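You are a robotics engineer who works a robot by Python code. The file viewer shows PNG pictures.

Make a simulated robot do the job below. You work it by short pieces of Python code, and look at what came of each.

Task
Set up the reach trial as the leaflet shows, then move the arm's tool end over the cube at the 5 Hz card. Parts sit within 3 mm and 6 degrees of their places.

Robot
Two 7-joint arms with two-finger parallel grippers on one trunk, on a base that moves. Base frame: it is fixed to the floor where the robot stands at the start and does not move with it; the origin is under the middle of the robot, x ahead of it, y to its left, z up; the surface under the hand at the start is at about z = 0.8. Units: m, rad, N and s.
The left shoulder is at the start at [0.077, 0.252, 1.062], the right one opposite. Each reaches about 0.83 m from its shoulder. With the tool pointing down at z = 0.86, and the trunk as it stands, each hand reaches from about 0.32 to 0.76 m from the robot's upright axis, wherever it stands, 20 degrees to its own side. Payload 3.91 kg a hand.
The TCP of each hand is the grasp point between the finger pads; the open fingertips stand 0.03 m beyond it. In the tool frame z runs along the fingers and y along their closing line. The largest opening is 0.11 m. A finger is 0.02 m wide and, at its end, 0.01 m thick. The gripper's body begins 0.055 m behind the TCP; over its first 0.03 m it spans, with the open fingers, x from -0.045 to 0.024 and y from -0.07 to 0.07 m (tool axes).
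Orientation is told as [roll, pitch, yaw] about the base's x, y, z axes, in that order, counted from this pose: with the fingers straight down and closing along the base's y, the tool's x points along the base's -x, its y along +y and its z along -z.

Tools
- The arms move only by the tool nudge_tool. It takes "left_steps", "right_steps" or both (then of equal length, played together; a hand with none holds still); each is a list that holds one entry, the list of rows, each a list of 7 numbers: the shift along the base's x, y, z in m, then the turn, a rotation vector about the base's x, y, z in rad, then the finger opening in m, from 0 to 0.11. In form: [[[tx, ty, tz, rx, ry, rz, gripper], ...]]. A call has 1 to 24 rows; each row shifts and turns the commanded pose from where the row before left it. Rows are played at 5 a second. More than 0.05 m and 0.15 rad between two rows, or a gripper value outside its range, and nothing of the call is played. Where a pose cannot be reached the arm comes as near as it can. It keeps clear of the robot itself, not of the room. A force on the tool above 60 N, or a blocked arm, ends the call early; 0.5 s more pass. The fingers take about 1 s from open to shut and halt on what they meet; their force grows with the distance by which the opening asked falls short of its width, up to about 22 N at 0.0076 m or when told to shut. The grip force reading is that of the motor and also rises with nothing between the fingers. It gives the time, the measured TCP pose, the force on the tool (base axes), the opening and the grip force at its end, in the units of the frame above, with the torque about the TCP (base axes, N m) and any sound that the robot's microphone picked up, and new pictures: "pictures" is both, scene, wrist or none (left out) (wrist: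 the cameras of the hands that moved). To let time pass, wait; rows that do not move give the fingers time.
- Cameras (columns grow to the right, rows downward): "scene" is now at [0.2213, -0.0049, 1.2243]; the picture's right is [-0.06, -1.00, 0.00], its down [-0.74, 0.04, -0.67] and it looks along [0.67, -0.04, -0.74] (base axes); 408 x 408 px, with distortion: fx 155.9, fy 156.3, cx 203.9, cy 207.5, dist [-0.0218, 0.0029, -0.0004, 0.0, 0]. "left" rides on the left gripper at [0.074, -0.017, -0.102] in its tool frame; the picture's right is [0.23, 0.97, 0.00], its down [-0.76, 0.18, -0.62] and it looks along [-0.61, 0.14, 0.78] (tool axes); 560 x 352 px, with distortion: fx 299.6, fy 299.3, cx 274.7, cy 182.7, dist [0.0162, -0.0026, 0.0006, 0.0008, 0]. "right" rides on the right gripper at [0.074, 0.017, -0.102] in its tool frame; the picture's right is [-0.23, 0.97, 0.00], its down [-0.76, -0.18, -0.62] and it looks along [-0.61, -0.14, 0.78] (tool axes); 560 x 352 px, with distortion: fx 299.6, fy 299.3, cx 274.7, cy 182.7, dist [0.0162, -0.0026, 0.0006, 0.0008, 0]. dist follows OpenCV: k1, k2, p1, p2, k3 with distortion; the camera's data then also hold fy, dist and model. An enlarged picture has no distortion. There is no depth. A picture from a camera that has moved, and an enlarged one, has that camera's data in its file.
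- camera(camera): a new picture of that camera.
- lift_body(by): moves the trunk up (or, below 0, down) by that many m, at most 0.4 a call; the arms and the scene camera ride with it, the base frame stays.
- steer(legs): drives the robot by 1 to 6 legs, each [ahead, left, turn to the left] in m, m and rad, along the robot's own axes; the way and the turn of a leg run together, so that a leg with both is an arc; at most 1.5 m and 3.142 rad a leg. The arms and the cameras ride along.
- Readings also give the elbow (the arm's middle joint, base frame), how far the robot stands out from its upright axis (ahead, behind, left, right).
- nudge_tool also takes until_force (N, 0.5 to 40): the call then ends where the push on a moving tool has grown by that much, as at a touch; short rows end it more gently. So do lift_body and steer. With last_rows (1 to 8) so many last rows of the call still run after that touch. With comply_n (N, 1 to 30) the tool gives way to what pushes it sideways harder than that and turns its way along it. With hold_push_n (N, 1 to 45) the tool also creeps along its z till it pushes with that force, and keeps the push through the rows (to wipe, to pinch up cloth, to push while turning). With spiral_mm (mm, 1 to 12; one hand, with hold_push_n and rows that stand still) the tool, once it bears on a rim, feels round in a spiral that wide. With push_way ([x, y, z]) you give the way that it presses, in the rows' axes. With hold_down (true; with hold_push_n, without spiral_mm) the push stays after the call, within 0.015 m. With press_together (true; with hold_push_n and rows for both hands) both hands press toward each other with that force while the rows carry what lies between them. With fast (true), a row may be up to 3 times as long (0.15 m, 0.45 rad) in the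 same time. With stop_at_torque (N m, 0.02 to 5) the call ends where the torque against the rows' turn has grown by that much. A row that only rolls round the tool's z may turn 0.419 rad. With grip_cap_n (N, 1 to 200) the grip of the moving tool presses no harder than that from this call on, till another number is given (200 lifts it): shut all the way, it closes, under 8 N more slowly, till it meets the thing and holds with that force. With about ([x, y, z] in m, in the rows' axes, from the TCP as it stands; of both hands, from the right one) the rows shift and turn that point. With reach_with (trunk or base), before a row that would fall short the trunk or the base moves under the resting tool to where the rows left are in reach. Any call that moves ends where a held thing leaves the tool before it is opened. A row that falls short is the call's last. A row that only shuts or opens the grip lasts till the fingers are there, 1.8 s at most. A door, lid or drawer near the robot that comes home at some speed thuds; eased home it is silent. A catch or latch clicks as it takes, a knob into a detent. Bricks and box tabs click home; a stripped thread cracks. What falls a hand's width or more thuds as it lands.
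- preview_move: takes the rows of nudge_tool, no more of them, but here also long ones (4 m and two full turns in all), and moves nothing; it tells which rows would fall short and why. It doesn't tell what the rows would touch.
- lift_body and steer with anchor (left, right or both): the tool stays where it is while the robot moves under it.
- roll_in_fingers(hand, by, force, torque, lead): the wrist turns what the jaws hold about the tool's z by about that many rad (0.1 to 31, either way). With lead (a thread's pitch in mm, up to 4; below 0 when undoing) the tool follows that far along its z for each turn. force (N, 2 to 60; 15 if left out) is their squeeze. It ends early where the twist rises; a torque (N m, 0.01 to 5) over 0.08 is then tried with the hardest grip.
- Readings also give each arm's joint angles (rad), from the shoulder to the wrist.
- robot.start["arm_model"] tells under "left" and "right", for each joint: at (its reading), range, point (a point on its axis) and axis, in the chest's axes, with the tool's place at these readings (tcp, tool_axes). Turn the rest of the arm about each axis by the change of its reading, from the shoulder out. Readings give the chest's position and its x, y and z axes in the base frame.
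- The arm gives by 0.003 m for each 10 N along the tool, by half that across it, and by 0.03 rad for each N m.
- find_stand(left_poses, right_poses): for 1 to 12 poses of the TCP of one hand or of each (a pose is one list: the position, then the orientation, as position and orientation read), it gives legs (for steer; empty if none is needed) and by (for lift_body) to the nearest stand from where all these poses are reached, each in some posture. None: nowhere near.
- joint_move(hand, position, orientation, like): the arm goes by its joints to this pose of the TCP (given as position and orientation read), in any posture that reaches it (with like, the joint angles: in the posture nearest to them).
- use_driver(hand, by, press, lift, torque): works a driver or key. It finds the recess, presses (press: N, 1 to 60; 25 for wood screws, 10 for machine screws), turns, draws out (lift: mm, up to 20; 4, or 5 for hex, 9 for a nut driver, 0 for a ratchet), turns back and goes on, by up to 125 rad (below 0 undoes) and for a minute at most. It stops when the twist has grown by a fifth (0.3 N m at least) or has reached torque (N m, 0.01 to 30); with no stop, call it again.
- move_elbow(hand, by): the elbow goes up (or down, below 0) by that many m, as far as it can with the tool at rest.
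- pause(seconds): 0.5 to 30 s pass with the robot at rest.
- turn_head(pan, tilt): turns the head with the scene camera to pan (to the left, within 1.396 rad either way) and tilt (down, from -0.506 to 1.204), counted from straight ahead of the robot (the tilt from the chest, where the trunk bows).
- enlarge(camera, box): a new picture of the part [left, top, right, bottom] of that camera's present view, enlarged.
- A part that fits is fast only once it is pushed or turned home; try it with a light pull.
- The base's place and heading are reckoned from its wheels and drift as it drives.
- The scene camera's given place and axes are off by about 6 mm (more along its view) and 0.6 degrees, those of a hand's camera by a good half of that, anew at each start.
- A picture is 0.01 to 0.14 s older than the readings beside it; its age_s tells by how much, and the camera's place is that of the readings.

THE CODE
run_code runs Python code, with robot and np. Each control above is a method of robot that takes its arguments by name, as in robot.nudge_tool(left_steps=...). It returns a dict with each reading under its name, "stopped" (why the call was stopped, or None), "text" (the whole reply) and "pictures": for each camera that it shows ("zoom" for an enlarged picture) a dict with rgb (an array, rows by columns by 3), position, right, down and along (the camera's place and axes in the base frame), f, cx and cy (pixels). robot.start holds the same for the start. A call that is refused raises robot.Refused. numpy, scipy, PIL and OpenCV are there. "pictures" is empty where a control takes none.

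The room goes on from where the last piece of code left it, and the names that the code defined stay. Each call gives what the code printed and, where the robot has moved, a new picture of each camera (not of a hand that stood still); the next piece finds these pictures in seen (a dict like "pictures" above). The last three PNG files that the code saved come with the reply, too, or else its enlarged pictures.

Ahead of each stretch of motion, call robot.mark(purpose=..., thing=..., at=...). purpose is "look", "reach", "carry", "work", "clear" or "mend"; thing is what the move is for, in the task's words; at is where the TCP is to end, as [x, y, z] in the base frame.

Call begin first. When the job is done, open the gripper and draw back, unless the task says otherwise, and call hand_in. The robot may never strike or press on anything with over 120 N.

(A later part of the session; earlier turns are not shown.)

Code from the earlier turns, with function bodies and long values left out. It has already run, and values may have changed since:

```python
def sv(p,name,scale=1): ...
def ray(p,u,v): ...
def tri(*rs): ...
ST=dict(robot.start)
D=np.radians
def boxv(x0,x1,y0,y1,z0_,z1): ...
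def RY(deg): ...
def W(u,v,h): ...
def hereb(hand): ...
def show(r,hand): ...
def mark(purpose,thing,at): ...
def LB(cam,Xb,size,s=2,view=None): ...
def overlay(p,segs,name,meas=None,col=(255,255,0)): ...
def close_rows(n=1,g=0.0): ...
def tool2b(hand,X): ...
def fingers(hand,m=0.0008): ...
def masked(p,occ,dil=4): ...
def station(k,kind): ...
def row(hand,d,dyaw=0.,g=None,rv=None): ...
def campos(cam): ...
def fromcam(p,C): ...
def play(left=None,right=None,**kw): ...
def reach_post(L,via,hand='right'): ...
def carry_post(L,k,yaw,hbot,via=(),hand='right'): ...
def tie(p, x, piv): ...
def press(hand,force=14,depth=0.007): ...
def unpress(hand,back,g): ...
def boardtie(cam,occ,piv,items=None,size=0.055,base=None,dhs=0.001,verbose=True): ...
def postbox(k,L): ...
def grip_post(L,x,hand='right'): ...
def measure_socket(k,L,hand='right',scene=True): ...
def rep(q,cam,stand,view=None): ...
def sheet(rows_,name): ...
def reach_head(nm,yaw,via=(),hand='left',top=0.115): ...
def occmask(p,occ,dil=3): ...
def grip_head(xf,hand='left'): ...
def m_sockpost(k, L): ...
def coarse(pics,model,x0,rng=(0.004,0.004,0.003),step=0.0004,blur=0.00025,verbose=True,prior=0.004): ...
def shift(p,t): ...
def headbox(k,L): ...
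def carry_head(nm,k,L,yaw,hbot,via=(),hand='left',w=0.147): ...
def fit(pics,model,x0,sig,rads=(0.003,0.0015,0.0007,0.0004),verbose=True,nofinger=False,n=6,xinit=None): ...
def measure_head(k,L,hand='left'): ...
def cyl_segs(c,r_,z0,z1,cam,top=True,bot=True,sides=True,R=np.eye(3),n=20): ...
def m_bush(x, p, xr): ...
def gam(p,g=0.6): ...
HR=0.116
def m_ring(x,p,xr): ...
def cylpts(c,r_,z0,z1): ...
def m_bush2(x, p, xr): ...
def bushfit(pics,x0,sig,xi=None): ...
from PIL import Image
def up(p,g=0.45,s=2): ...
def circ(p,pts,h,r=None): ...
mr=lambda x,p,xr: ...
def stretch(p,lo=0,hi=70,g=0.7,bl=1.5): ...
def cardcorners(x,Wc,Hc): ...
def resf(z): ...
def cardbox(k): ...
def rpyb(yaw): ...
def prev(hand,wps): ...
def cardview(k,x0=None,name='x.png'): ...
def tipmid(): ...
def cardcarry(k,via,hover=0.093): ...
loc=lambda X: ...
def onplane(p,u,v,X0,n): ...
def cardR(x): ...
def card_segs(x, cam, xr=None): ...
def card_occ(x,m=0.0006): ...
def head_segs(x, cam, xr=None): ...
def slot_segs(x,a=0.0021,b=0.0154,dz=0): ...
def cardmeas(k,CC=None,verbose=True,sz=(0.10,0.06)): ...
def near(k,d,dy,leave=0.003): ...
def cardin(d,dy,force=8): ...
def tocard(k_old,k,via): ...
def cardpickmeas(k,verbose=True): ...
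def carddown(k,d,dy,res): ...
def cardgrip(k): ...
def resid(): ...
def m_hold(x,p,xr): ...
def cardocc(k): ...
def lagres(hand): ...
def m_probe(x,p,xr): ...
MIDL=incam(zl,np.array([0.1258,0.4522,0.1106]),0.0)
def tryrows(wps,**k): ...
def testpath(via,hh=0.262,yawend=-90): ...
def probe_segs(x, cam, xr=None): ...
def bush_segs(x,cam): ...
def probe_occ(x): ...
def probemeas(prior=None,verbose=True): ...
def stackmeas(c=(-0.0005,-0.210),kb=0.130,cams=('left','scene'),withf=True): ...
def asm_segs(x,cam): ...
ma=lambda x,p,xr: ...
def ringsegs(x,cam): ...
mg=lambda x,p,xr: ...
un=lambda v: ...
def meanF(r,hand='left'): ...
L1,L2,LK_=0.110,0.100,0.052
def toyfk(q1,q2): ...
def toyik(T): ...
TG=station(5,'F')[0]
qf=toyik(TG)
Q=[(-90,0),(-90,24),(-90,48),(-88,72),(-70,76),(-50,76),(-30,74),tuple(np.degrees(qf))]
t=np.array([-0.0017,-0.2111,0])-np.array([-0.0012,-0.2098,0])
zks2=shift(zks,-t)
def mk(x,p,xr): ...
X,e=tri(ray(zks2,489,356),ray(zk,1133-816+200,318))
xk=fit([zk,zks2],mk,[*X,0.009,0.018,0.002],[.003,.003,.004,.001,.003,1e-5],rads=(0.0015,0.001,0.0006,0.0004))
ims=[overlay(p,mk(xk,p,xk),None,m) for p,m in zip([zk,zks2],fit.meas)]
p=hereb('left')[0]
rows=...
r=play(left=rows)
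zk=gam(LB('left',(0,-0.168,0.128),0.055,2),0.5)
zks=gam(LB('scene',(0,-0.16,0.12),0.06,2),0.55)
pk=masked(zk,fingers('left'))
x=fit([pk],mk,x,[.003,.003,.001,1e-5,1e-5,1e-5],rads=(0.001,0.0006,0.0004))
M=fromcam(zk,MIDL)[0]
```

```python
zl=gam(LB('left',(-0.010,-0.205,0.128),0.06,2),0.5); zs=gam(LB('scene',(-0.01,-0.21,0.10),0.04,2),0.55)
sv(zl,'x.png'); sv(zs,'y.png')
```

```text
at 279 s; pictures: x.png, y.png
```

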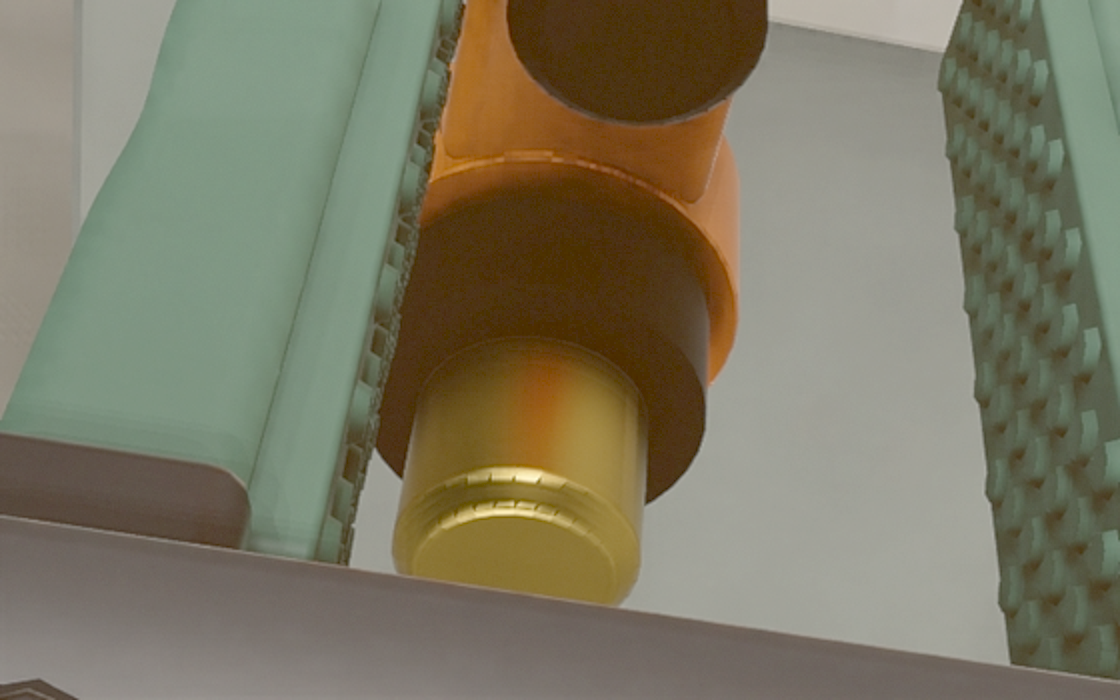

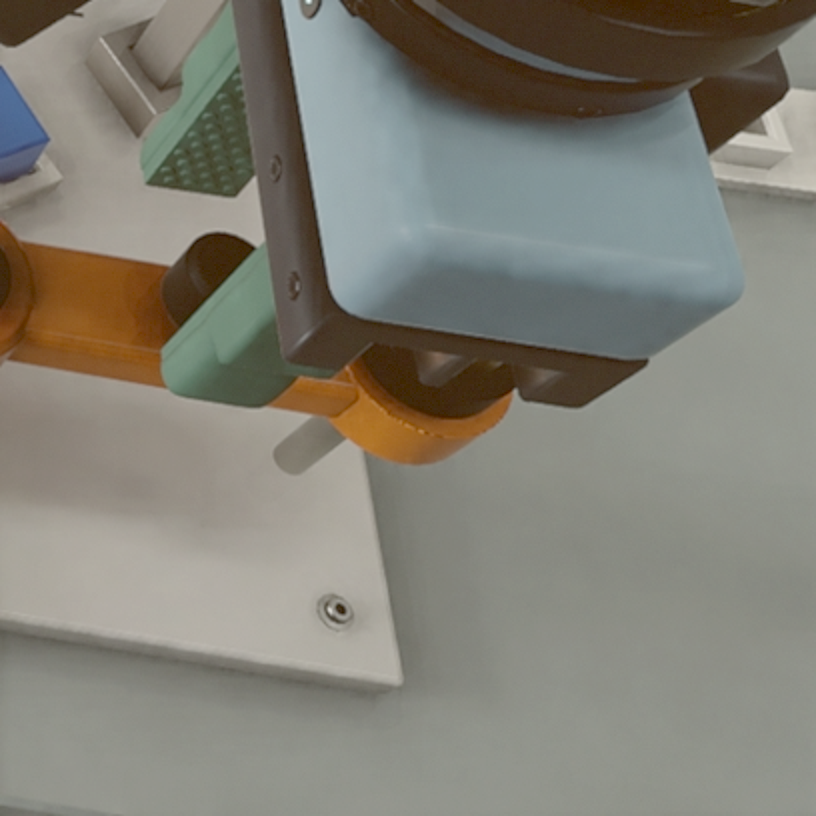

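```python
fo=fingers('left'); body=[tool2b('left',boxv(-.03,.026,-.07,.07,-.12,-.053))]
p=zl; oc=fo+body
pr=masked(p,oc+[cylpts([-0.012,-0.209,0.128],0.0165,-0.0115,0.0005),cylpts([-0.009,-0.16,0.14],0.0105,-0.017,0)])
x0=coarse([pr],mg,[-0.011,-0.2095,HR],rng=(0.005,0.004,0)); xr=fit([pr],mg,x0,[.004,.004,1e-5],rads=(0.0008,0.0005,0.0004)); m=list(fit.meas[0])
pa=masked(p,oc); xa=coarse([pa],ma,[*xr[:2],0.128],rng=(0.001,0,0.003),step=0.0002); xa=fit([pa],ma,xa,[5e-4,1e-5,.003],rads=(0.0008,0.0005,0.0004)); m+=list(fit.meas[0])
overlay(p,asm_segs(xa,p['position'])+ringsegs(xr,p['position']),'x.png',m)
M=fromcam(zl,MIDL)[0]; print('tips',M,'probe-tips',np.round((np.r_[xr[:2],0.146]-M)*1e3,1))
zk=gam(LB('left',(-0.006,-0.16,0.128),0.055,2),0.5); pk=masked(zk,fo)
x=coarse([pk],mk,[-0.0095,-0.160,0.140,0.0092,0.0162,0.002],rng=(0.003,0.003,0)); x=fit([pk],mk,x,[.003,.003,.001,1e-5,1e-5,1e-5],rads=(0.001,0.0006,0.0004))
ze=gam(LB('left',(-0.004,-0.11,0.118),0.05,2),0.5); me=lambda x,p,xr:cyl_segs(x[:3],x[3],0,0,p['position'],bot=False,sides=False,n=24)
xe=coarse([ze],me,[-0.005,-0.11,0.119,0.0125],rng=(0.005,0.004,0)); xe=fit([ze],me,xe,[.004,.004,1e-5,.002],rads=(0.0015,0.0008,0.0004)); overlay(ze,me(xe,ze,xe),'y.png',fit.meas[0])
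```

```text
coarse [0.6 0.  0. ] score 0.752 median 0.351 n 25
fit [-0.0104 -0.2095  0.116 ] n 74 med|r| mm 0.030 inl 74
   coarse [0.2 0.  1.2] score 0.447 median 0.342 n 64
fit [-0.0101 -0.2095  0.1292] n 175 med|r| mm 0.098 inl 163
tips [-0.0025 -0.1617  0.1197] probe-tips [ -7.9 -47.9  26.3]
   coarse [ 0.2 -1.   0. ] score 0.707 median 0.356 n 48
fit [-0.0094 -0.1612  0.1396  0.0092  0.0162  0.002 ] n 137 med|r| mm 0.068 inl 136
   coarse [-3.4  0.4  0. ] score 0.403 median 0.282 n 37
fit [-0.0083 -0.1089  0.119   0.013 ] n 100 med|r| mm 0.030 inl 100
at 279 s; pictures: x.png, y.png
```

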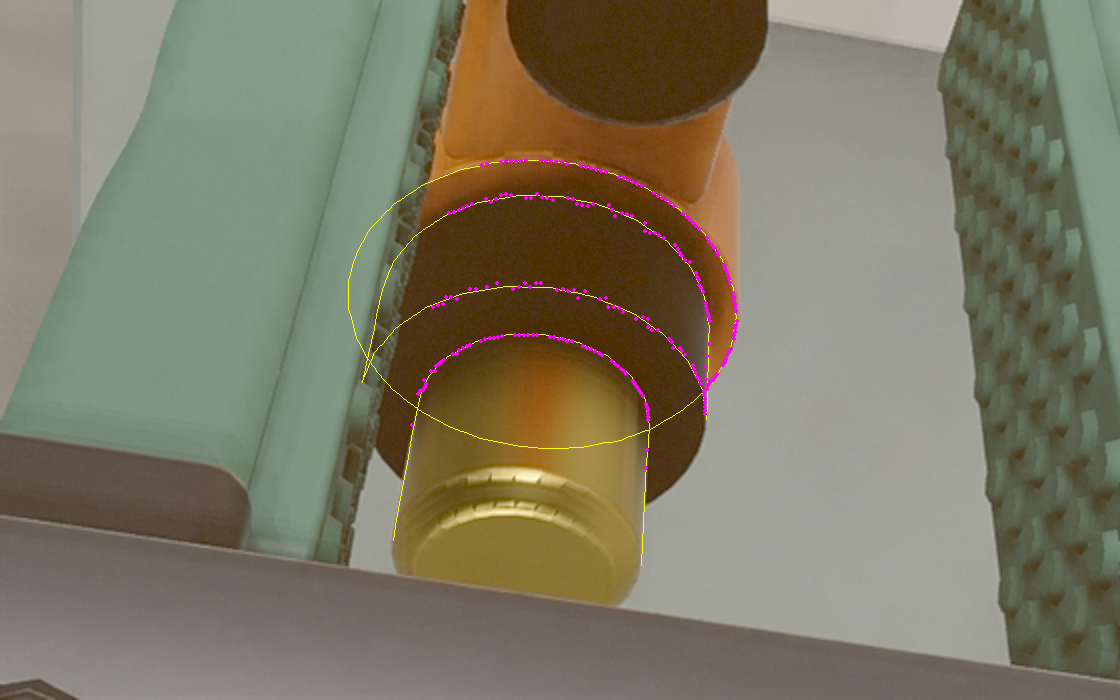

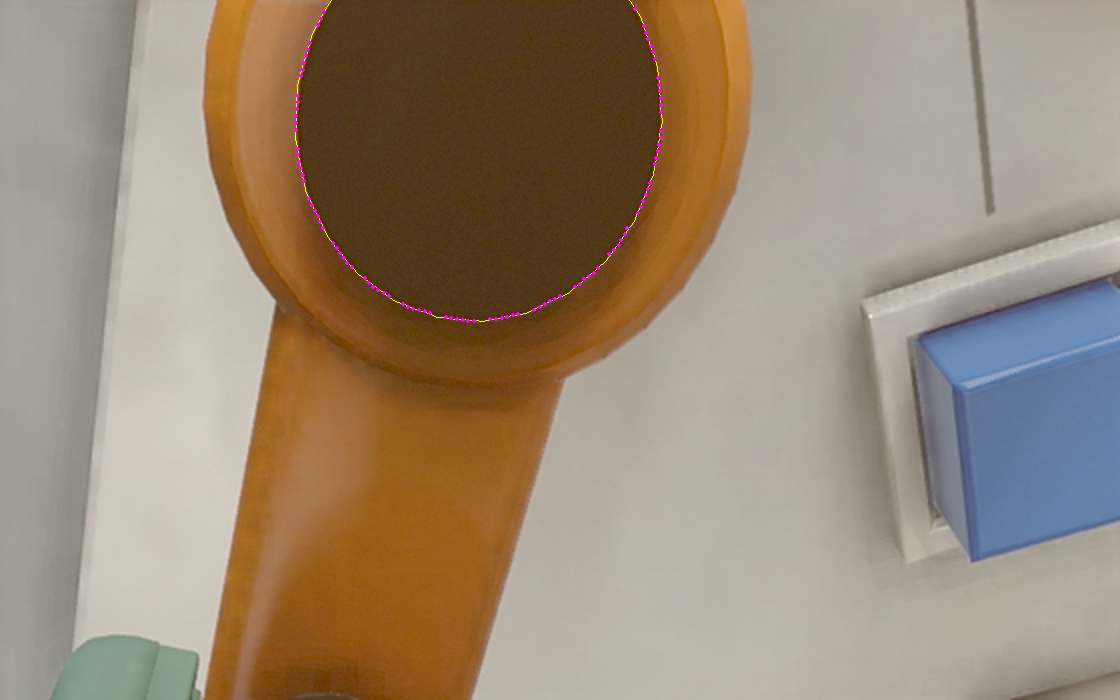

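```python
p=hereb('left')[0]
mark('mend','probe',W(p[0]-0.0079,p[1]-0.0479,p[2]+0.0117))
rows=[row('left',(-0.002,-0.001,0.005)),row('left',(-0.003,-0.008,0.0055)),row('left',(-0.002,-0.018,0.0012)),row('left',(-0.0009,-0.014,0)),row('left',(0,-0.0055,0)),row('left',(0,-0.0014,0))]
r=play(left=rows); show(r,'left')
def stack2(c,hb=0.128,hk=None,name='x.png',verbose=True):
    # ring, bush and probe knob, each on the ring's axis, from both cameras
    ims=[]; o={}; fo=fingers('left'); hk=hb+0.0003 if hk is None else hk
    for cam in('scene','left'):
        p=gam(LB(cam,(c[0],c[1],0.127),0.055 if cam!='scene' else 0.04,2),0.5)
        pr=masked(p,fo+[cylpts(np.r_[c,hb],0.0160,-0.0115,0.0005),cylpts(np.r_[c,hk],0.011,0,0.019)])
        xr=coarse([pr],mg,[*c,HR],rng=(0.003,0.003,0),verbose=False); xr=fit([pr],mg,xr,[.004,.004,1e-5],rads=(0.0008,0.0005,0.0004),verbose=False); m=list(fit.meas[0])
        pb=masked(p,fo+[cylpts(np.r_[xr[:2],hk],0.0108,-0.0005,0.019)]); mb=lambda x,p,xr:cyl_segs(x[:3],0.015,-0.012,0,p['position'],n=24)
        xb=coarse([pb],mb,np.r_[xr[:2],hb],rng=(0,0,0.003),step=0.0002,verbose=False); xb=fit([pb],mb,xb,[1e-6,1e-6,0.01],rads=(0.0007,0.0004),verbose=False); m+=list(fit.meas[0])
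        pk=masked(p,fo); mq=lambda x,p,xr:cyl_segs(x[:3],0.010,0,0.016,p['position'],top=False,n=24)+cyl_segs(x[:3],0.008,0,0.018,p['position'],bot=False,sides=False,n=16)
        xq=coarse([pk],mq,np.r_[xr[:2],hk],rng=(0,0,0.003),step=0.0002,verbose=False); xq=fit([pk],mq,xq,[1e-4,1e-5,0.01],rads=(0.0006,0.0004),verbose=False); m+=list(fit.meas[0])
        s='  %s ring %s bush top %.4f knob bottom %.4f'%(cam,np.round(xr[:2],4),xb[2],xq[2])
        if cam=='left': M=fromcam(p,MIDL)[0]; o['d']=np.r_[xr[:2],xb[2]]-M; s+=' flange top - tips (mm) %s'%np.round(o['d']*1e3,1)
        print(s); o[cam]=(xr,xb,xq)
        im=overlay(p,mg(xr,p,None)+mb(xb,p,None)+mq(xq,p,None),None,m); ims.append(im.crop((200,0,900,700)) if im.width>900 else im)
    sheet([ims],name); return o
RC=np.array([-0.0102,-0.210]); o=stack2(RC)
```

```text
[left] rows 6 moved-commanded (board, mm) [-0.1  0.4 -0.2]
left t=280.8 b=[-0.0104 -0.2093  0.1631] yaw=-90.37 rp=[0.11 0.11] F=[0.1, -0.3, 0.2] T=[0.0, -0.02, 0.01] w=0.0363 gf=0.0 elbow=[0.0541 0.093  0.3543] q=[2.091, -0.11, -1.581, 1.536, 1.639, -1.557, 0.304] stopped=None
   > left joints allow a turn about the tool's z of: [3.316, -2.618]
  scene ring [-0.0094 -0.2107] bush top 0.1294 knob bottom 0.1294
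  left ring [-0.01  -0.208] bush top 0.1298 knob bottom 0.1297 flange top - tips (mm) [ 0.9 -0.1 -2.4]
at 281 s; pictures: scene, left, x.png
```

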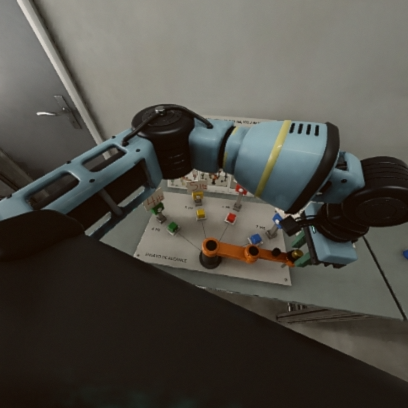

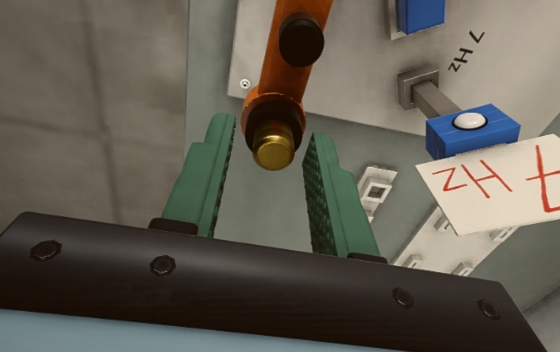

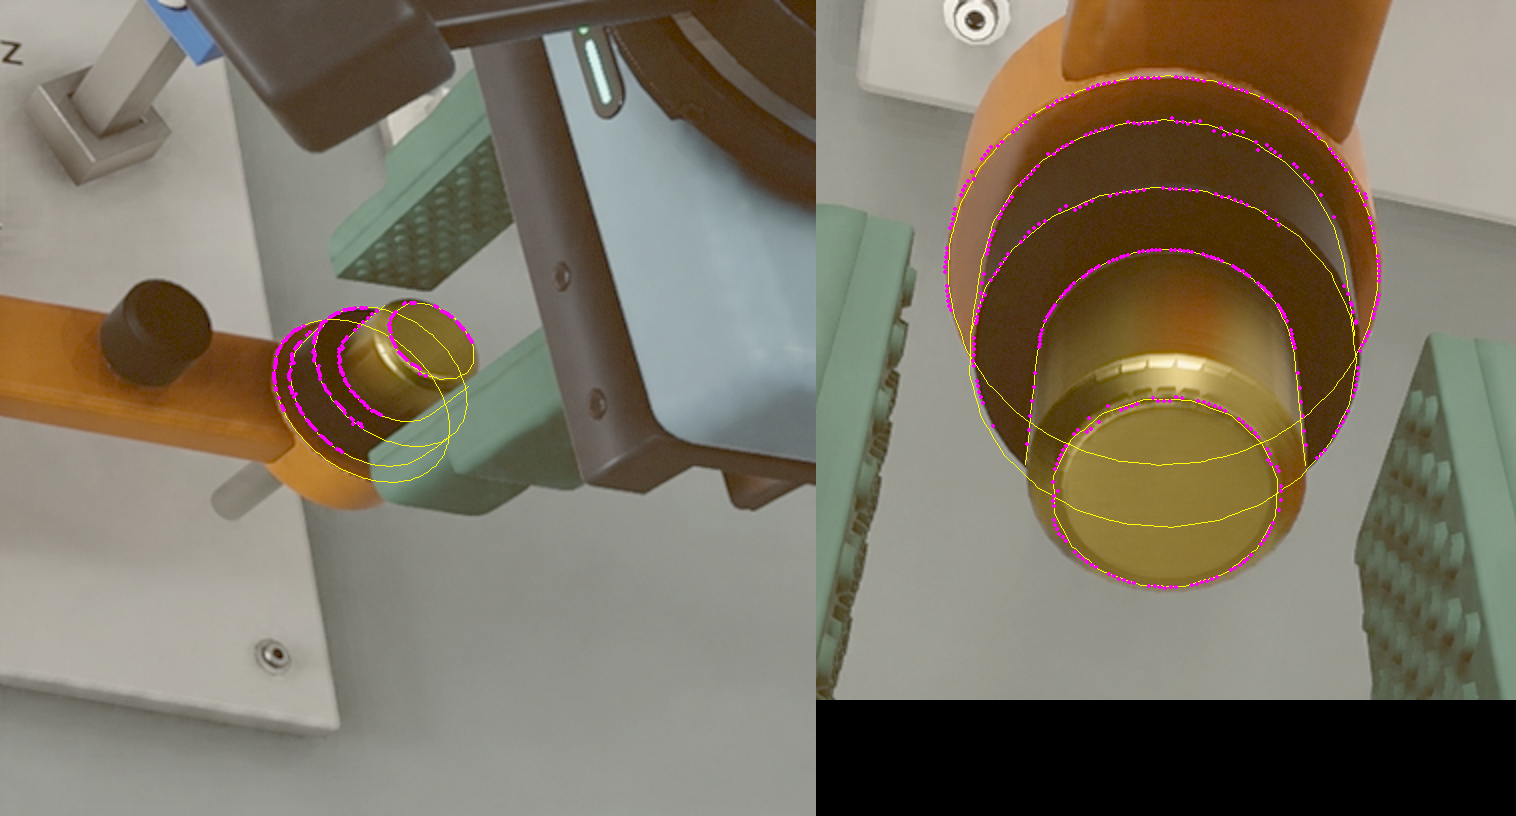

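```python
p=hereb('left')[0]
mark('mend','black bush',W(p[0]+0.0008,p[1],p[2]-0.0132))
r=play(left=[row('left',(0.0005,0,-0.003),g=0.042),row('left',(0.0002,0,-0.005),g=0.042),row('left',(0,0,-0.0037),g=0.042)],until_force=4); show(r,'left')
o=stack2(RC+[0.0005,0.0005],0.1295)
```

```text
[left] rows 3 moved-commanded (board, mm) [1.  0.8 0.1]
left t=281.9 b=[-0.0087 -0.2084  0.1515] yaw=-90.37 rp=[0.11 0.11] F=[0.7, 0.2, -0.7] T=[0.0, -0.01, 0.0] w=0.0423 gf=0.1 elbow=[0.0542 0.0911 0.3501] q=[2.072, -0.106, -1.597, 1.532, 1.62, -1.543, 0.298] stopped=None
   > left joints allow a turn about the tool's z of: [3.316, -2.618]
  scene ring [-0.0094 -0.2108] bush top 0.1294 knob bottom 0.1293
  left ring [-0.0097 -0.2092] bush top 0.1297 knob bottom 0.1295 flange top - tips (mm) [-1.3 -0.3  9.4]
at 282 s; pictures: scene, left, x.png
```

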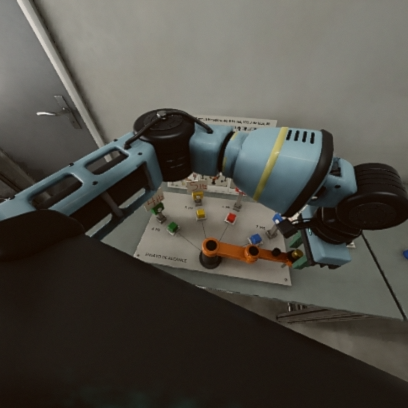

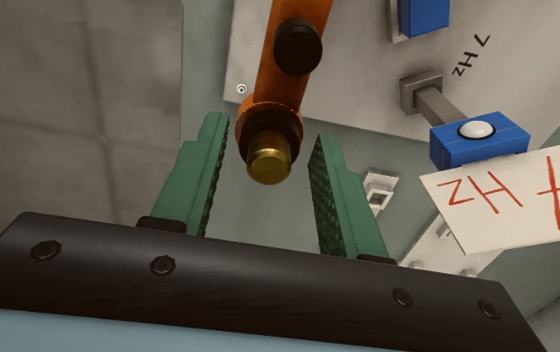

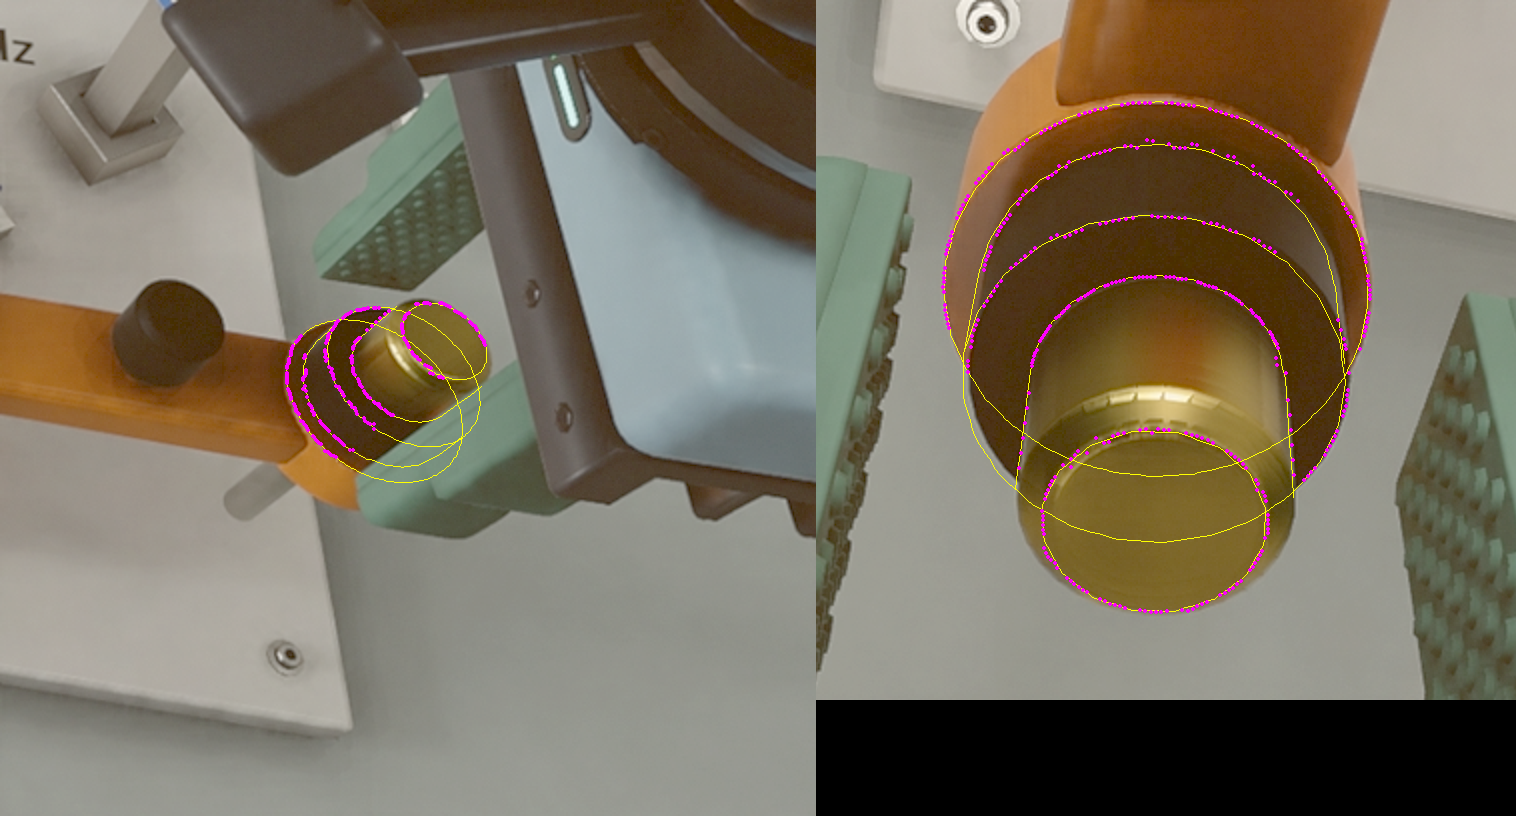

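```python
r=play(left=close_rows(1,0.0),grip_cap_n=20); show(r,'left')
assert 0.026<ST['left_grip_width']<0.031
p=hereb('left')[0]; c0=campos('left')
r=play(left=[row('left',(0,0,-0.0015))]*3+[row('left',(0,0,-0.0007)),row('left',(0,0,0)),row('left',(0,0,0))]); show(r,'left'); print(np.round((campos('left')-c0)*1e3,1), meanF(r))
o=stack2(RC+[0.0015,0.0005],0.1285)
```

```text
[left] rows 1 moved-commanded (board, mm) [-0.   0.1 -0.1]
left t=282.4 b=[-0.0087 -0.2083  0.1514] yaw=-90.37 rp=[0.11 0.11] F=[-0.6, -0.4, 0.1] T=[-0.01, 0.04, 0.03] w=0.0283 gf=22.1 elbow=[0.0542 0.0911 0.3501] q=[2.072, -0.106, -1.597, 1.534, 1.62, -1.543, 0.298] stopped=None
   > left joints allow a turn about the tool's z of: [3.316, -2.618]
   [left] rows 6 moved-commanded (board, mm) [ 0.5 -0.7  4.2]
left t=283.7 b=[-0.0082 -0.209   0.1504] yaw=-90.37 rp=[0.17 0.  ] F=[0.9, 0.6, 8.8] T=[0.02, -0.04, 0.0] w=0.0283 gf=22.3 elbow=[0.0544 0.0937 0.3481] q=[2.068, -0.108, -1.597, 1.534, 1.616, -1.541, 0.298] stopped=None
   > left joints allow a turn about the tool's z of: [3.316, -2.618]
   > heard: snap
[-0.9 -0.2 -0.9] [-0.13  0.5   9.64]
  scene ring [-0.0089 -0.2108] bush top 0.1283 knob bottom 0.1283
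  left ring [-0.0093 -0.2097] bush top 0.1282 knob bottom 0.1284 flange top - tips (mm) [-0.5 -0.4  8.9]
at 284 s; pictures: scene, left, x.png
```

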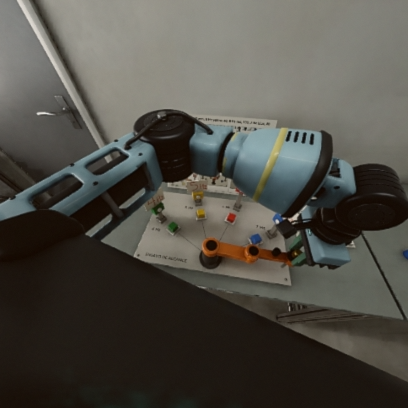

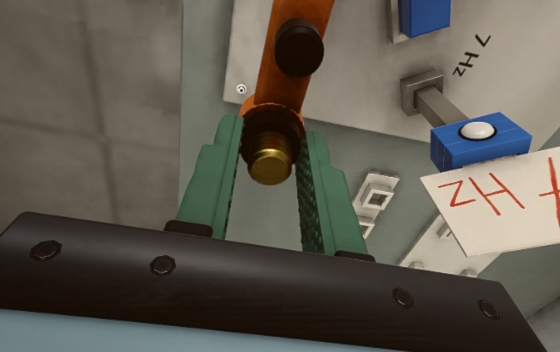

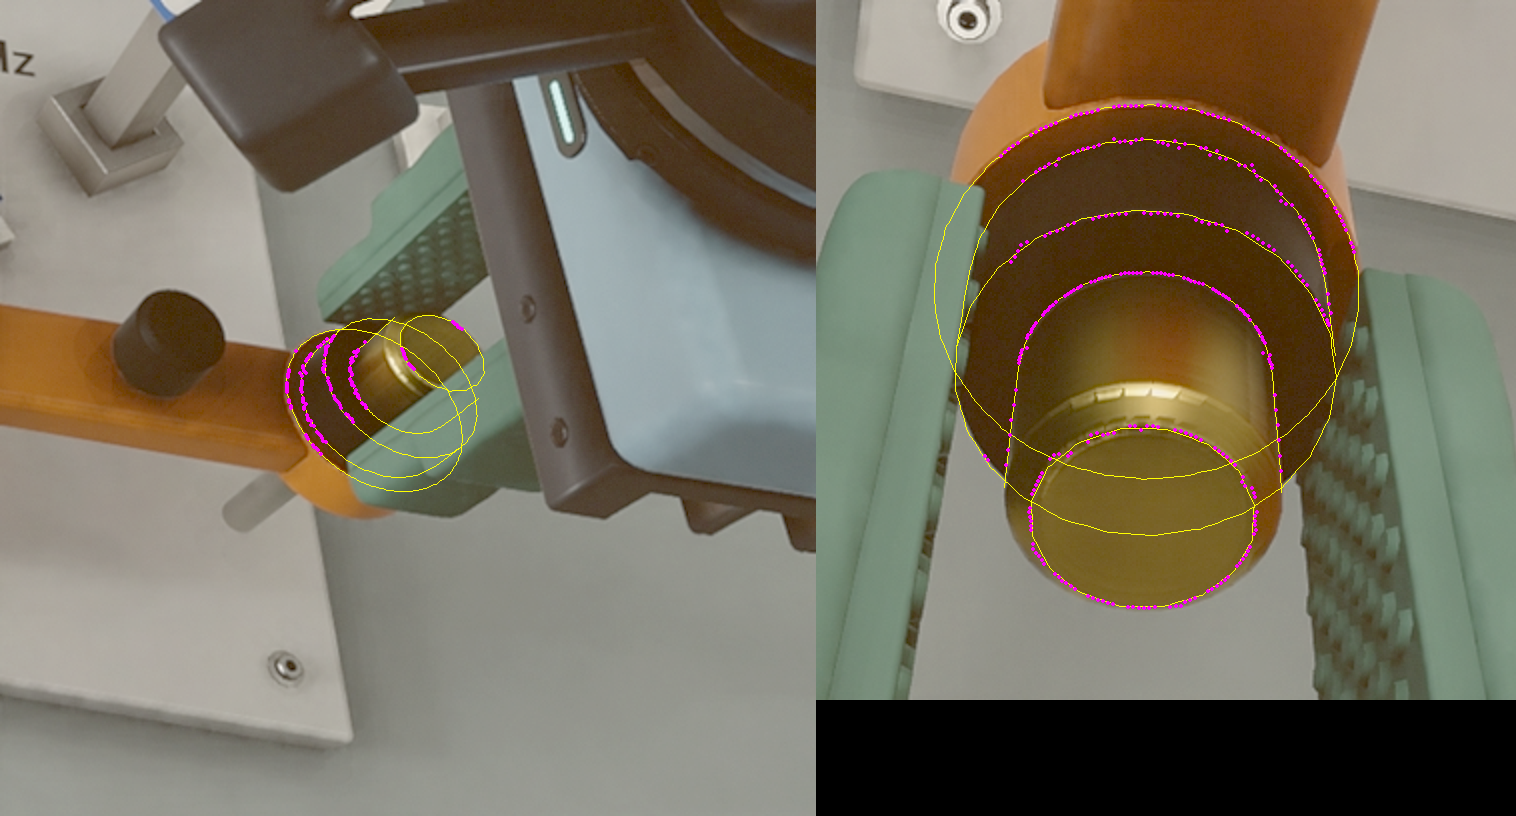

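```python
p=hereb('left')[0]
mark('clear','black bush',W(p[0],p[1],p[2]+0.003))
r=play(left=[row('left',(0,0,0.0015)),row('left',(0,0,0.001)),row('left',(0,0,0)),row('left',(0,0,0))]); show(r,'left'); print(meanF(r))
if meanF(r)[2]>-2.5:
    r=play(left=close_rows(1,0.038)); show(r,'left')
    mark('reach','probe',W(p[0]-0.0005,p[1],p[2]+0.0135))
    r=play(left=[row('left',(0,0,0.004)),row('left',(-0.0003,0,0.007)),row('left',(-0.0002,0,0.0035))]); show(r,'left')
    o=stack2(RC+[0.0015,0.0005],0.1285)
```

```text
[left] rows 4 moved-commanded (board, mm) [ 0.   0.  -2.5]
left t=284.6 b=[-0.0082 -0.209   0.1504] yaw=-90.37 rp=[0.17 0.  ] F=[-0.4, -0.1, 5.1] T=[0.0, -0.01, 0.03] w=0.0283 gf=22.0 elbow=[0.0544 0.0937 0.3481] q=[2.068, -0.106, -1.597, 1.534, 1.616, -1.543, 0.3] stopped=None
   > left joints allow a turn about the tool's z of: [3.316, -2.618]
[0.28 0.55 4.62]
   [left] rows 1 moved-commanded (board, mm) [-0.1 -0.   0. ]
left t=285.6 b=[-0.0083 -0.2091  0.1504] yaw=-90.37 rp=[0.17 0.  ] F=[0.4, -0.3, -0.9] T=[0.01, -0.01, 0.05] w=0.0385 gf=0.0 elbow=[0.0544 0.0937 0.3481] q=[2.068, -0.106, -1.597, 1.536, 1.616, -1.543, 0.3] stopped=None
   > left joints allow a turn about the tool's z of: [3.316, -2.618]
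   [left] rows 3 moved-commanded (board, mm) [ 0.8 -0.5 -0.9]
left t=286.5 b=[-0.008  -0.2096  0.164 ] yaw=-90.37 rp=[0.17 0.  ] F=[0.4, 0.2, 0.4] T=[0.01, 0.0, -0.02] w=0.0385 gf=0.0 elbow=[0.0535 0.0925 0.354 ] q=[2.086, -0.11, -1.574, 1.529, 1.632, -1.564, 0.297] stopped=None
   > left joints allow a turn about the tool's z of: [3.316, -2.618]
  scene ring [-0.009  -0.2108] bush top 0.1280 knob bottom 0.1282
  left ring [-0.0092 -0.2092] bush top 0.1280 knob bottom 0.1285 flange top - tips (mm) [-0.7  0.5 -5. ]
at 287 s; pictures: scene, left, x.png
```

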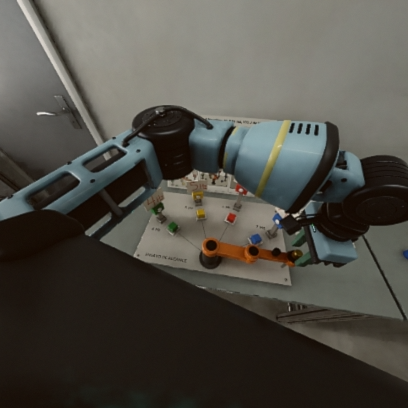

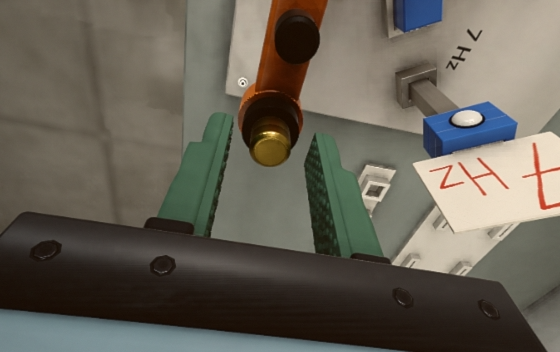

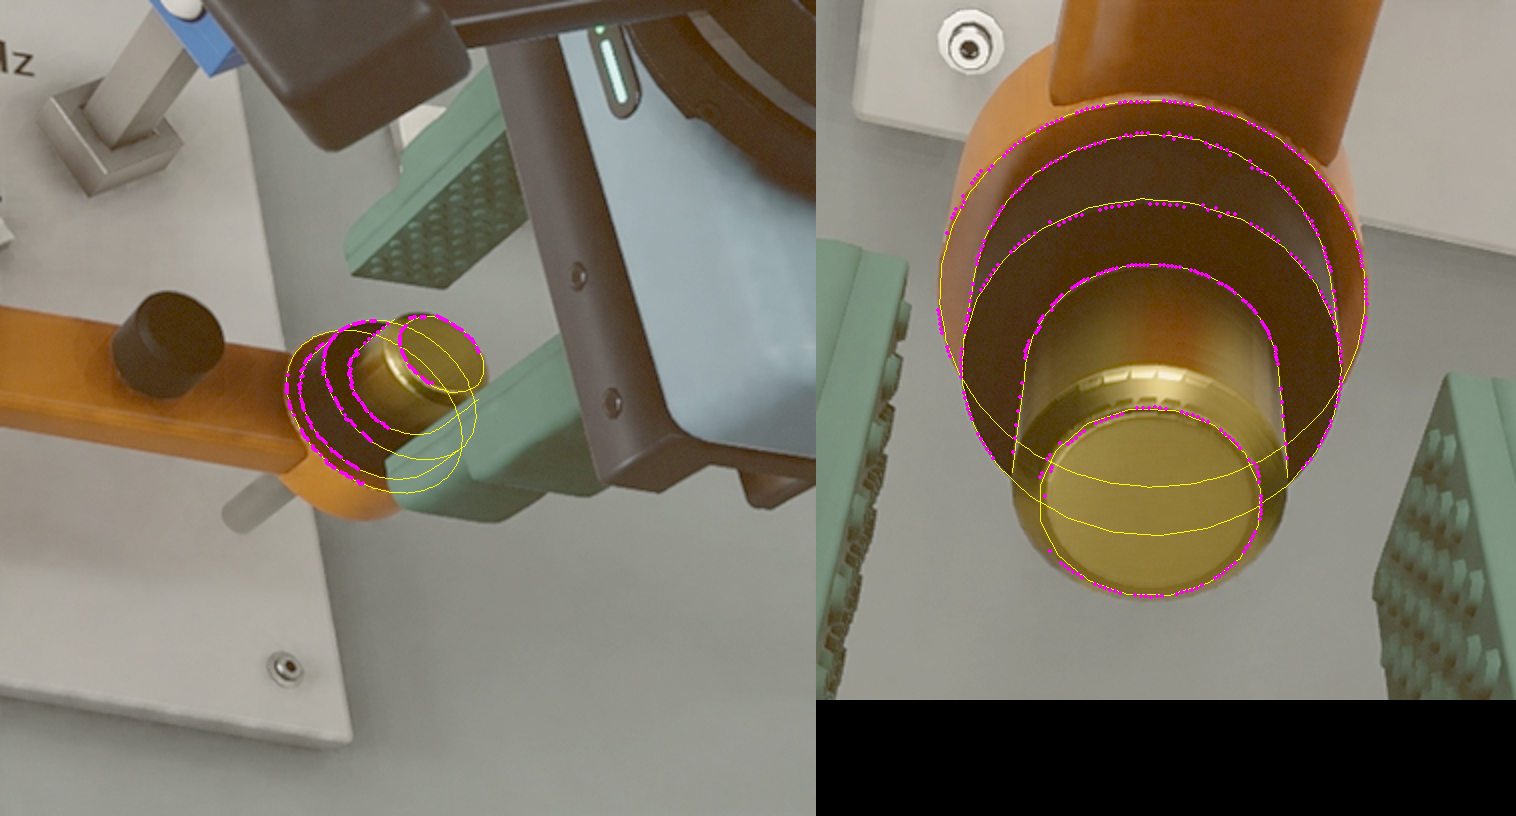

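```python
r=play(left=close_rows(1,0.0),grip_cap_n=8); show(r,'left')
p=hereb('left')[0]; c0=campos('left')
mark('work','probe',W(p[0],p[1],p[2]+0.001))
r=play(left=[row('left',(0,0,0.0007))]*6,until_force=2.5); show(r,'left'); print(np.round((campos('left')-c0)*1e3,1), np.round((hereb('left')[0]-p)*1e3,1))
o=stack2(RC+[0.0015,0.0005],0.1285)
```

```text
[left] rows 1 moved-commanded (board, mm) [-0.1 -0.   0.2]
left t=288.4 b=[-0.0081 -0.2096  0.1642] yaw=-89.86 rp=[ 0.11 -0.06] F=[0.0, 0.2, -0.1] T=[0.02, 0.03, 0.0] w=0.0194 gf=6.4 elbow=[0.0535 0.0925 0.354 ] q=[2.086, -0.11, -1.574, 1.529, 1.632, -1.564, 0.304] stopped=None
   > left joints allow a turn about the tool's z of: [3.316, -2.618]
   [left] rows 6 moved-commanded (board, mm) [ 0.   0.  -4.2]
left t=289.6 b=[-0.0081 -0.2096  0.1642] yaw=-89.86 rp=[ 0.11 -0.06] F=[-0.7, -0.1, 0.2] T=[0.0, 0.02, -0.01] w=0.0194 gf=6.3 elbow=[0.0535 0.0925 0.354 ] q=[2.086, -0.11, -1.574, 1.529, 1.632, -1.564, 0.304] stopped=stopped in row 4 (left hand): the force on the tool changed by as much as was asked; the commanded pose now lies on the row's line, as far along as the tool got
   > left joints allow a turn about the tool's z of: [3.316, -2.618]
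   > stopped in row 4 (left hand): the force on the tool changed by as much as was asked; the commanded pose now lies on the row's line, as far along as the tool got
[0. 0. 0.] [0. 0. 0.]
  scene ring [-0.009  -0.2108] bush top 0.1281 knob bottom 0.1282
  left ring [-0.0084 -0.2089] bush top 0.1281 knob bottom 0.1288 flange top - tips (mm) [-0.4  0.3 -5.7]
at 290 s; pictures: scene, left, x.png
```

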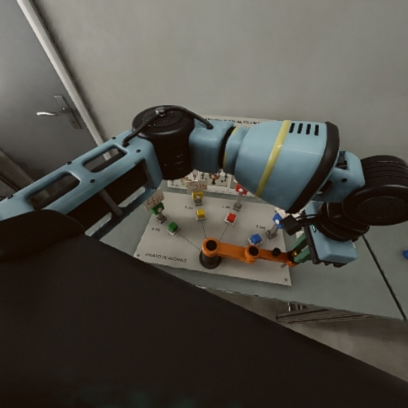

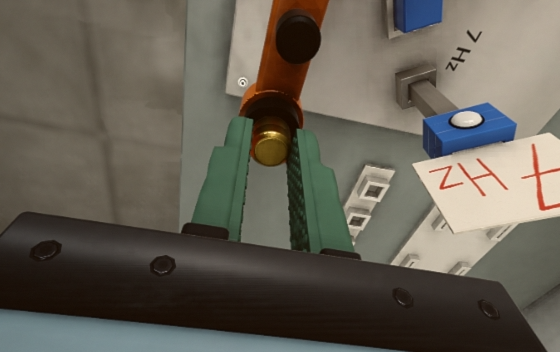

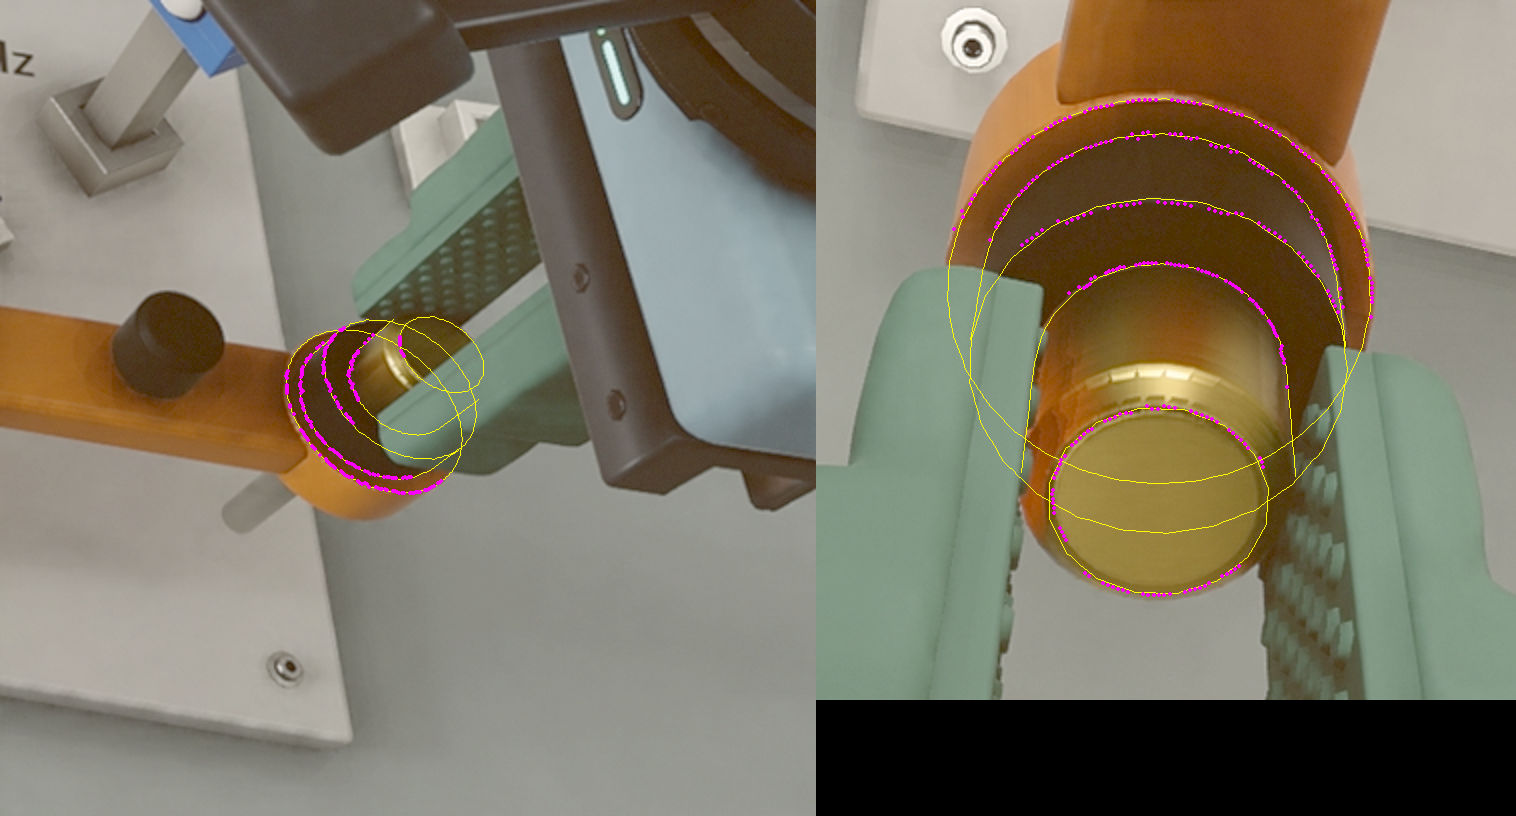

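```python
p=hereb('left')[0]
mark('clear','probe',W(p[0],p[1]+0.01,p[2]))
r=play(left=close_rows(1,0.036)); show(r,'left')
mark('reach',"arm's knob",W(p[0]+0.0002,p[1]+0.0488,p[2]-0.012))
rows=[row('left',(0,0.005,0.0005)),row('left',(0.0001,0.014,0)),row('left',(0.0001,0.016,-0.002)),row('left',(0,0.0095,-0.005)),row('left',(0,0.0035,-0.004)),row('left',(0,0.0008,-0.0015))]
r=play(left=rows); show(r,'left')
def toymeas(q,name='x.png',cam='left'):
    # knob, elbow cap and ring from one camera, near the joint angles q (deg)
    E,K,T=toyfk(D(q[0]),D(q[1])); fo=fingers('left')+[tool2b('left',boxv(-.03,.026,-.07,.07,-.12,-.053))]
    p=gam(LB(cam,np.r_[(E+T)/2,0.125],0.11 if cam!='scene' else 0.07,2),0.55); pm=masked(p,fo)
    xe=coarse([pm],me,[*E,0.119,0.013],rng=(0.008,0.008,0),verbose=False,prior=0.008); xe=fit([pm],me,xe,[.004,.004,1e-5,1e-5],rads=(0.001,0.0006,0.0004),verbose=False); m=list(fit.meas[0]); ne=sum(len(a) for a in m)
    xk_=coarse([pm],mk,[*K,0.140,0.0092,0.0162,0.002],rng=(0.005,0.005,0),verbose=False); xk_=fit([pm],mk,xk_,[.003,.003,1e-5,1e-5,1e-5,1e-5],rads=(0.001,0.0006,0.0004),verbose=False); m+=list(fit.meas[0]); nk=sum(len(a) for a in fit.meas[0])
    pr=masked(p,fo+[cylpts(np.r_[K,0.14],0.0105,-0.017,0)])
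    ms=lambda x,p,xr:ringsegs([x[0],x[1],HR],p['position'])[:0]+asm_segs(x,p['position'])
    xt=coarse([pr],ms,[*T,0.128],rng=(0.008,0.008,0),verbose=False,prior=0.008); xt=fit([pr],ms,xt,[.004,.004,1e-5],rads=(0.001,0.0006,0.0004),verbose=False); m+=list(fit.meas[0]); nt=sum(len(a) for a in fit.meas[0])
    overlay(p,me(xe,p,xe)+mk(xk_,p,xk_)+ms(xt,p,xt),name,m)
    q1=np.degrees(np.arctan2(xe[1],xe[0])); f=np.degrees(np.arctan2(*(xt[:2]-xe[:2])[::-1]))
    s='  %s elbow %s knob %s tool %s n %s q1 %.1f forearm %.1f q2 %.1f  lengths %.4f %.4f %.4f'%(cam,np.round(xe[:2],4),np.round(xk_[:2],4),np.round(xt[:2],4),(ne,nk,nt),q1,f,f-q1,np.linalg.norm(xe[:2]),np.linalg.norm(xk_[:2]-xe[:2]),np.linalg.norm(xt[:2]-xe[:2]))
    if cam=='left': M=fromcam(p,MIDL)[0]; s+='\n  knob top - tips (mm) %s'%np.round((xk_[:3]-M)*1e3,1)
    print(s); return xe[:2],xk_[:2],xt[:2]
E,K,T=toymeas((-94,3)); print(lagres('left'))
```

```text
[left] rows 1 moved-commanded (board, mm) [ 0.  -0.1  0. ]
left t=290.2 b=[-0.0081 -0.2097  0.1642] yaw=-89.86 rp=[ 0.11 -0.06] F=[-0.1, 0.7, -0.4] T=[-0.01, 0.0, -0.01] w=0.0354 gf=0.1 elbow=[0.0535 0.0925 0.354 ] q=[2.086, -0.11, -1.574, 1.529, 1.632, -1.564, 0.304] stopped=None
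   > left joints allow a turn about the tool's z of: [3.316, -2.618]
   [left] rows 6 moved-commanded (board, mm) [-1.7 -0.1 -0.5]
left t=291.8 b=[-0.0096 -0.161   0.1517] yaw=-89.86 rp=[ 0.11 -0.06] F=[0.4, -1.5, -0.3] T=[-0.02, -0.01, 0.02] w=0.0354 gf=0.1 elbow=[0.0707 0.1352 0.3453] q=[2.061, 0.035, -1.585, 1.735, 1.606, -1.553, 0.365] stopped=None
   > left joints allow a turn about the tool's z of: [3.316, -2.618]
  left elbow [-0.0091 -0.1078] knob [-0.0097 -0.1594] tool [-0.0102 -0.208 ] n (71, 120, 209) q1 -94.8 forearm -90.6 q2 4.2  lengths 0.1082 0.0516 0.1001
  knob top - tips (mm) [ 0.3  0.3 20.1]
[0.0006 0.0004 0.0003]
at 292 s; pictures: scene, left, x.png
```

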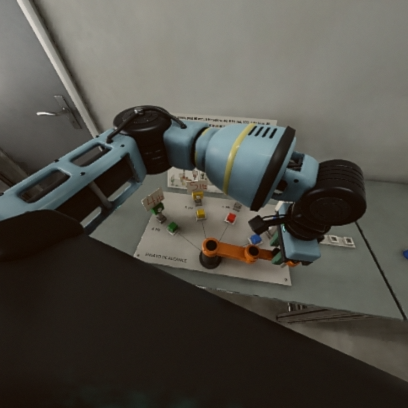

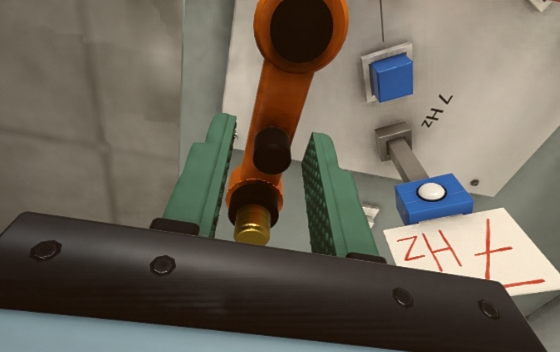

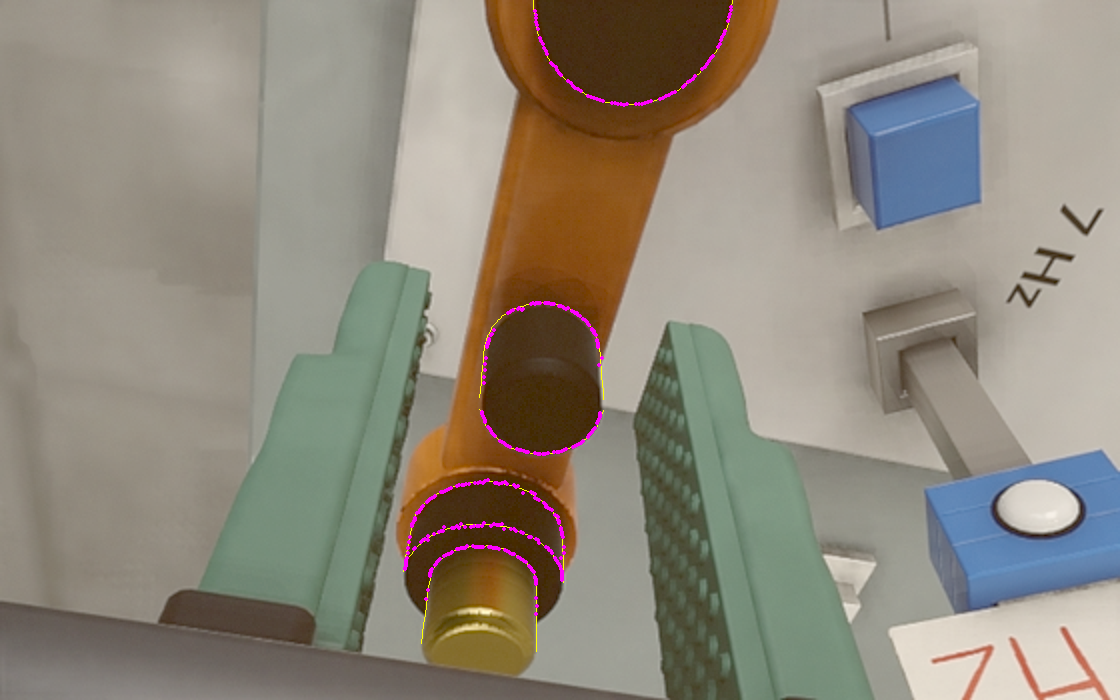

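```python
LK_=0.0516
r=play(left=close_rows(1,0.0),grip_cap_n=200); show(r,'left')
assert 0.014<ST['left_grip_width']<0.02
def toyrows(qs):
    rows=[]
    for (a0,b0),(a1,b1) in zip(qs[:-1],qs[1:]):
        d=toyfk(D(a1),D(b1))[1]-toyfk(D(a0),D(b0))[1]; rows.append(row('left',(d[0],d[1],0),(a1+b1)-(a0+b0)))
    return rows
qf=np.degrees(toyik(TG)); Kf=toyfk(*np.radians(qf))[1]
mark('work',"arm's tool end",W(*Kf,hereb('left')[0][2]))
q0=(-94.6,4.0); qs=[(q0[0],q0[1]+x) for x in(0,2.5,7,12.5,18,23.5,28,30)]
r=play(left=toyrows(qs),until_force=8); show(r,'left')
E,K,T=toymeas(qs[-1])
```

```text
[left] rows 1 moved-commanded (board, mm) [ 0.   0.  -0.1]
left t=292.6 b=[-0.0096 -0.161   0.1516] yaw=-89.86 rp=[ 0.11 -0.06] F=[0.6, 0.0, -0.4] T=[0.0, 0.02, 0.0] w=0.0174 gf=21.6 elbow=[0.0707 0.1352 0.3453] q=[2.061, 0.035, -1.585, 1.735, 1.606, -1.553, 0.365] stopped=None
   > left joints allow a turn about the tool's z of: [3.316, -2.618]
   [left] rows 7 moved-commanded (board, mm) [ 0.6 -0.2  0.3]
left t=294.4 b=[ 0.0169 -0.1546  0.1519] yaw=-59.95 rp=[0.23 0.  ] F=[-1.2, -2.0, 0.8] T=[-0.02, 0.01, 0.01] w=0.0174 gf=22.0 elbow=[0.0727 0.1476 0.3487] q=[2.073, 0.07, -1.595, 1.695, 1.616, -1.548, 0.813] stopped=None
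   > left joints allow a turn about the tool's z of: [3.665, -2.443]
  left elbow [-0.0106 -0.1084] knob [ 0.0144 -0.1544] tool [ 0.0379 -0.1964] n (71, 69, 89) q1 -95.6 forearm -61.2 q2 34.4  lengths 0.1089 0.0523 0.1005
  knob top - tips (mm) [-0.5 -0.9 19.4]
at 294 s; pictures: scene, left, x.png
```

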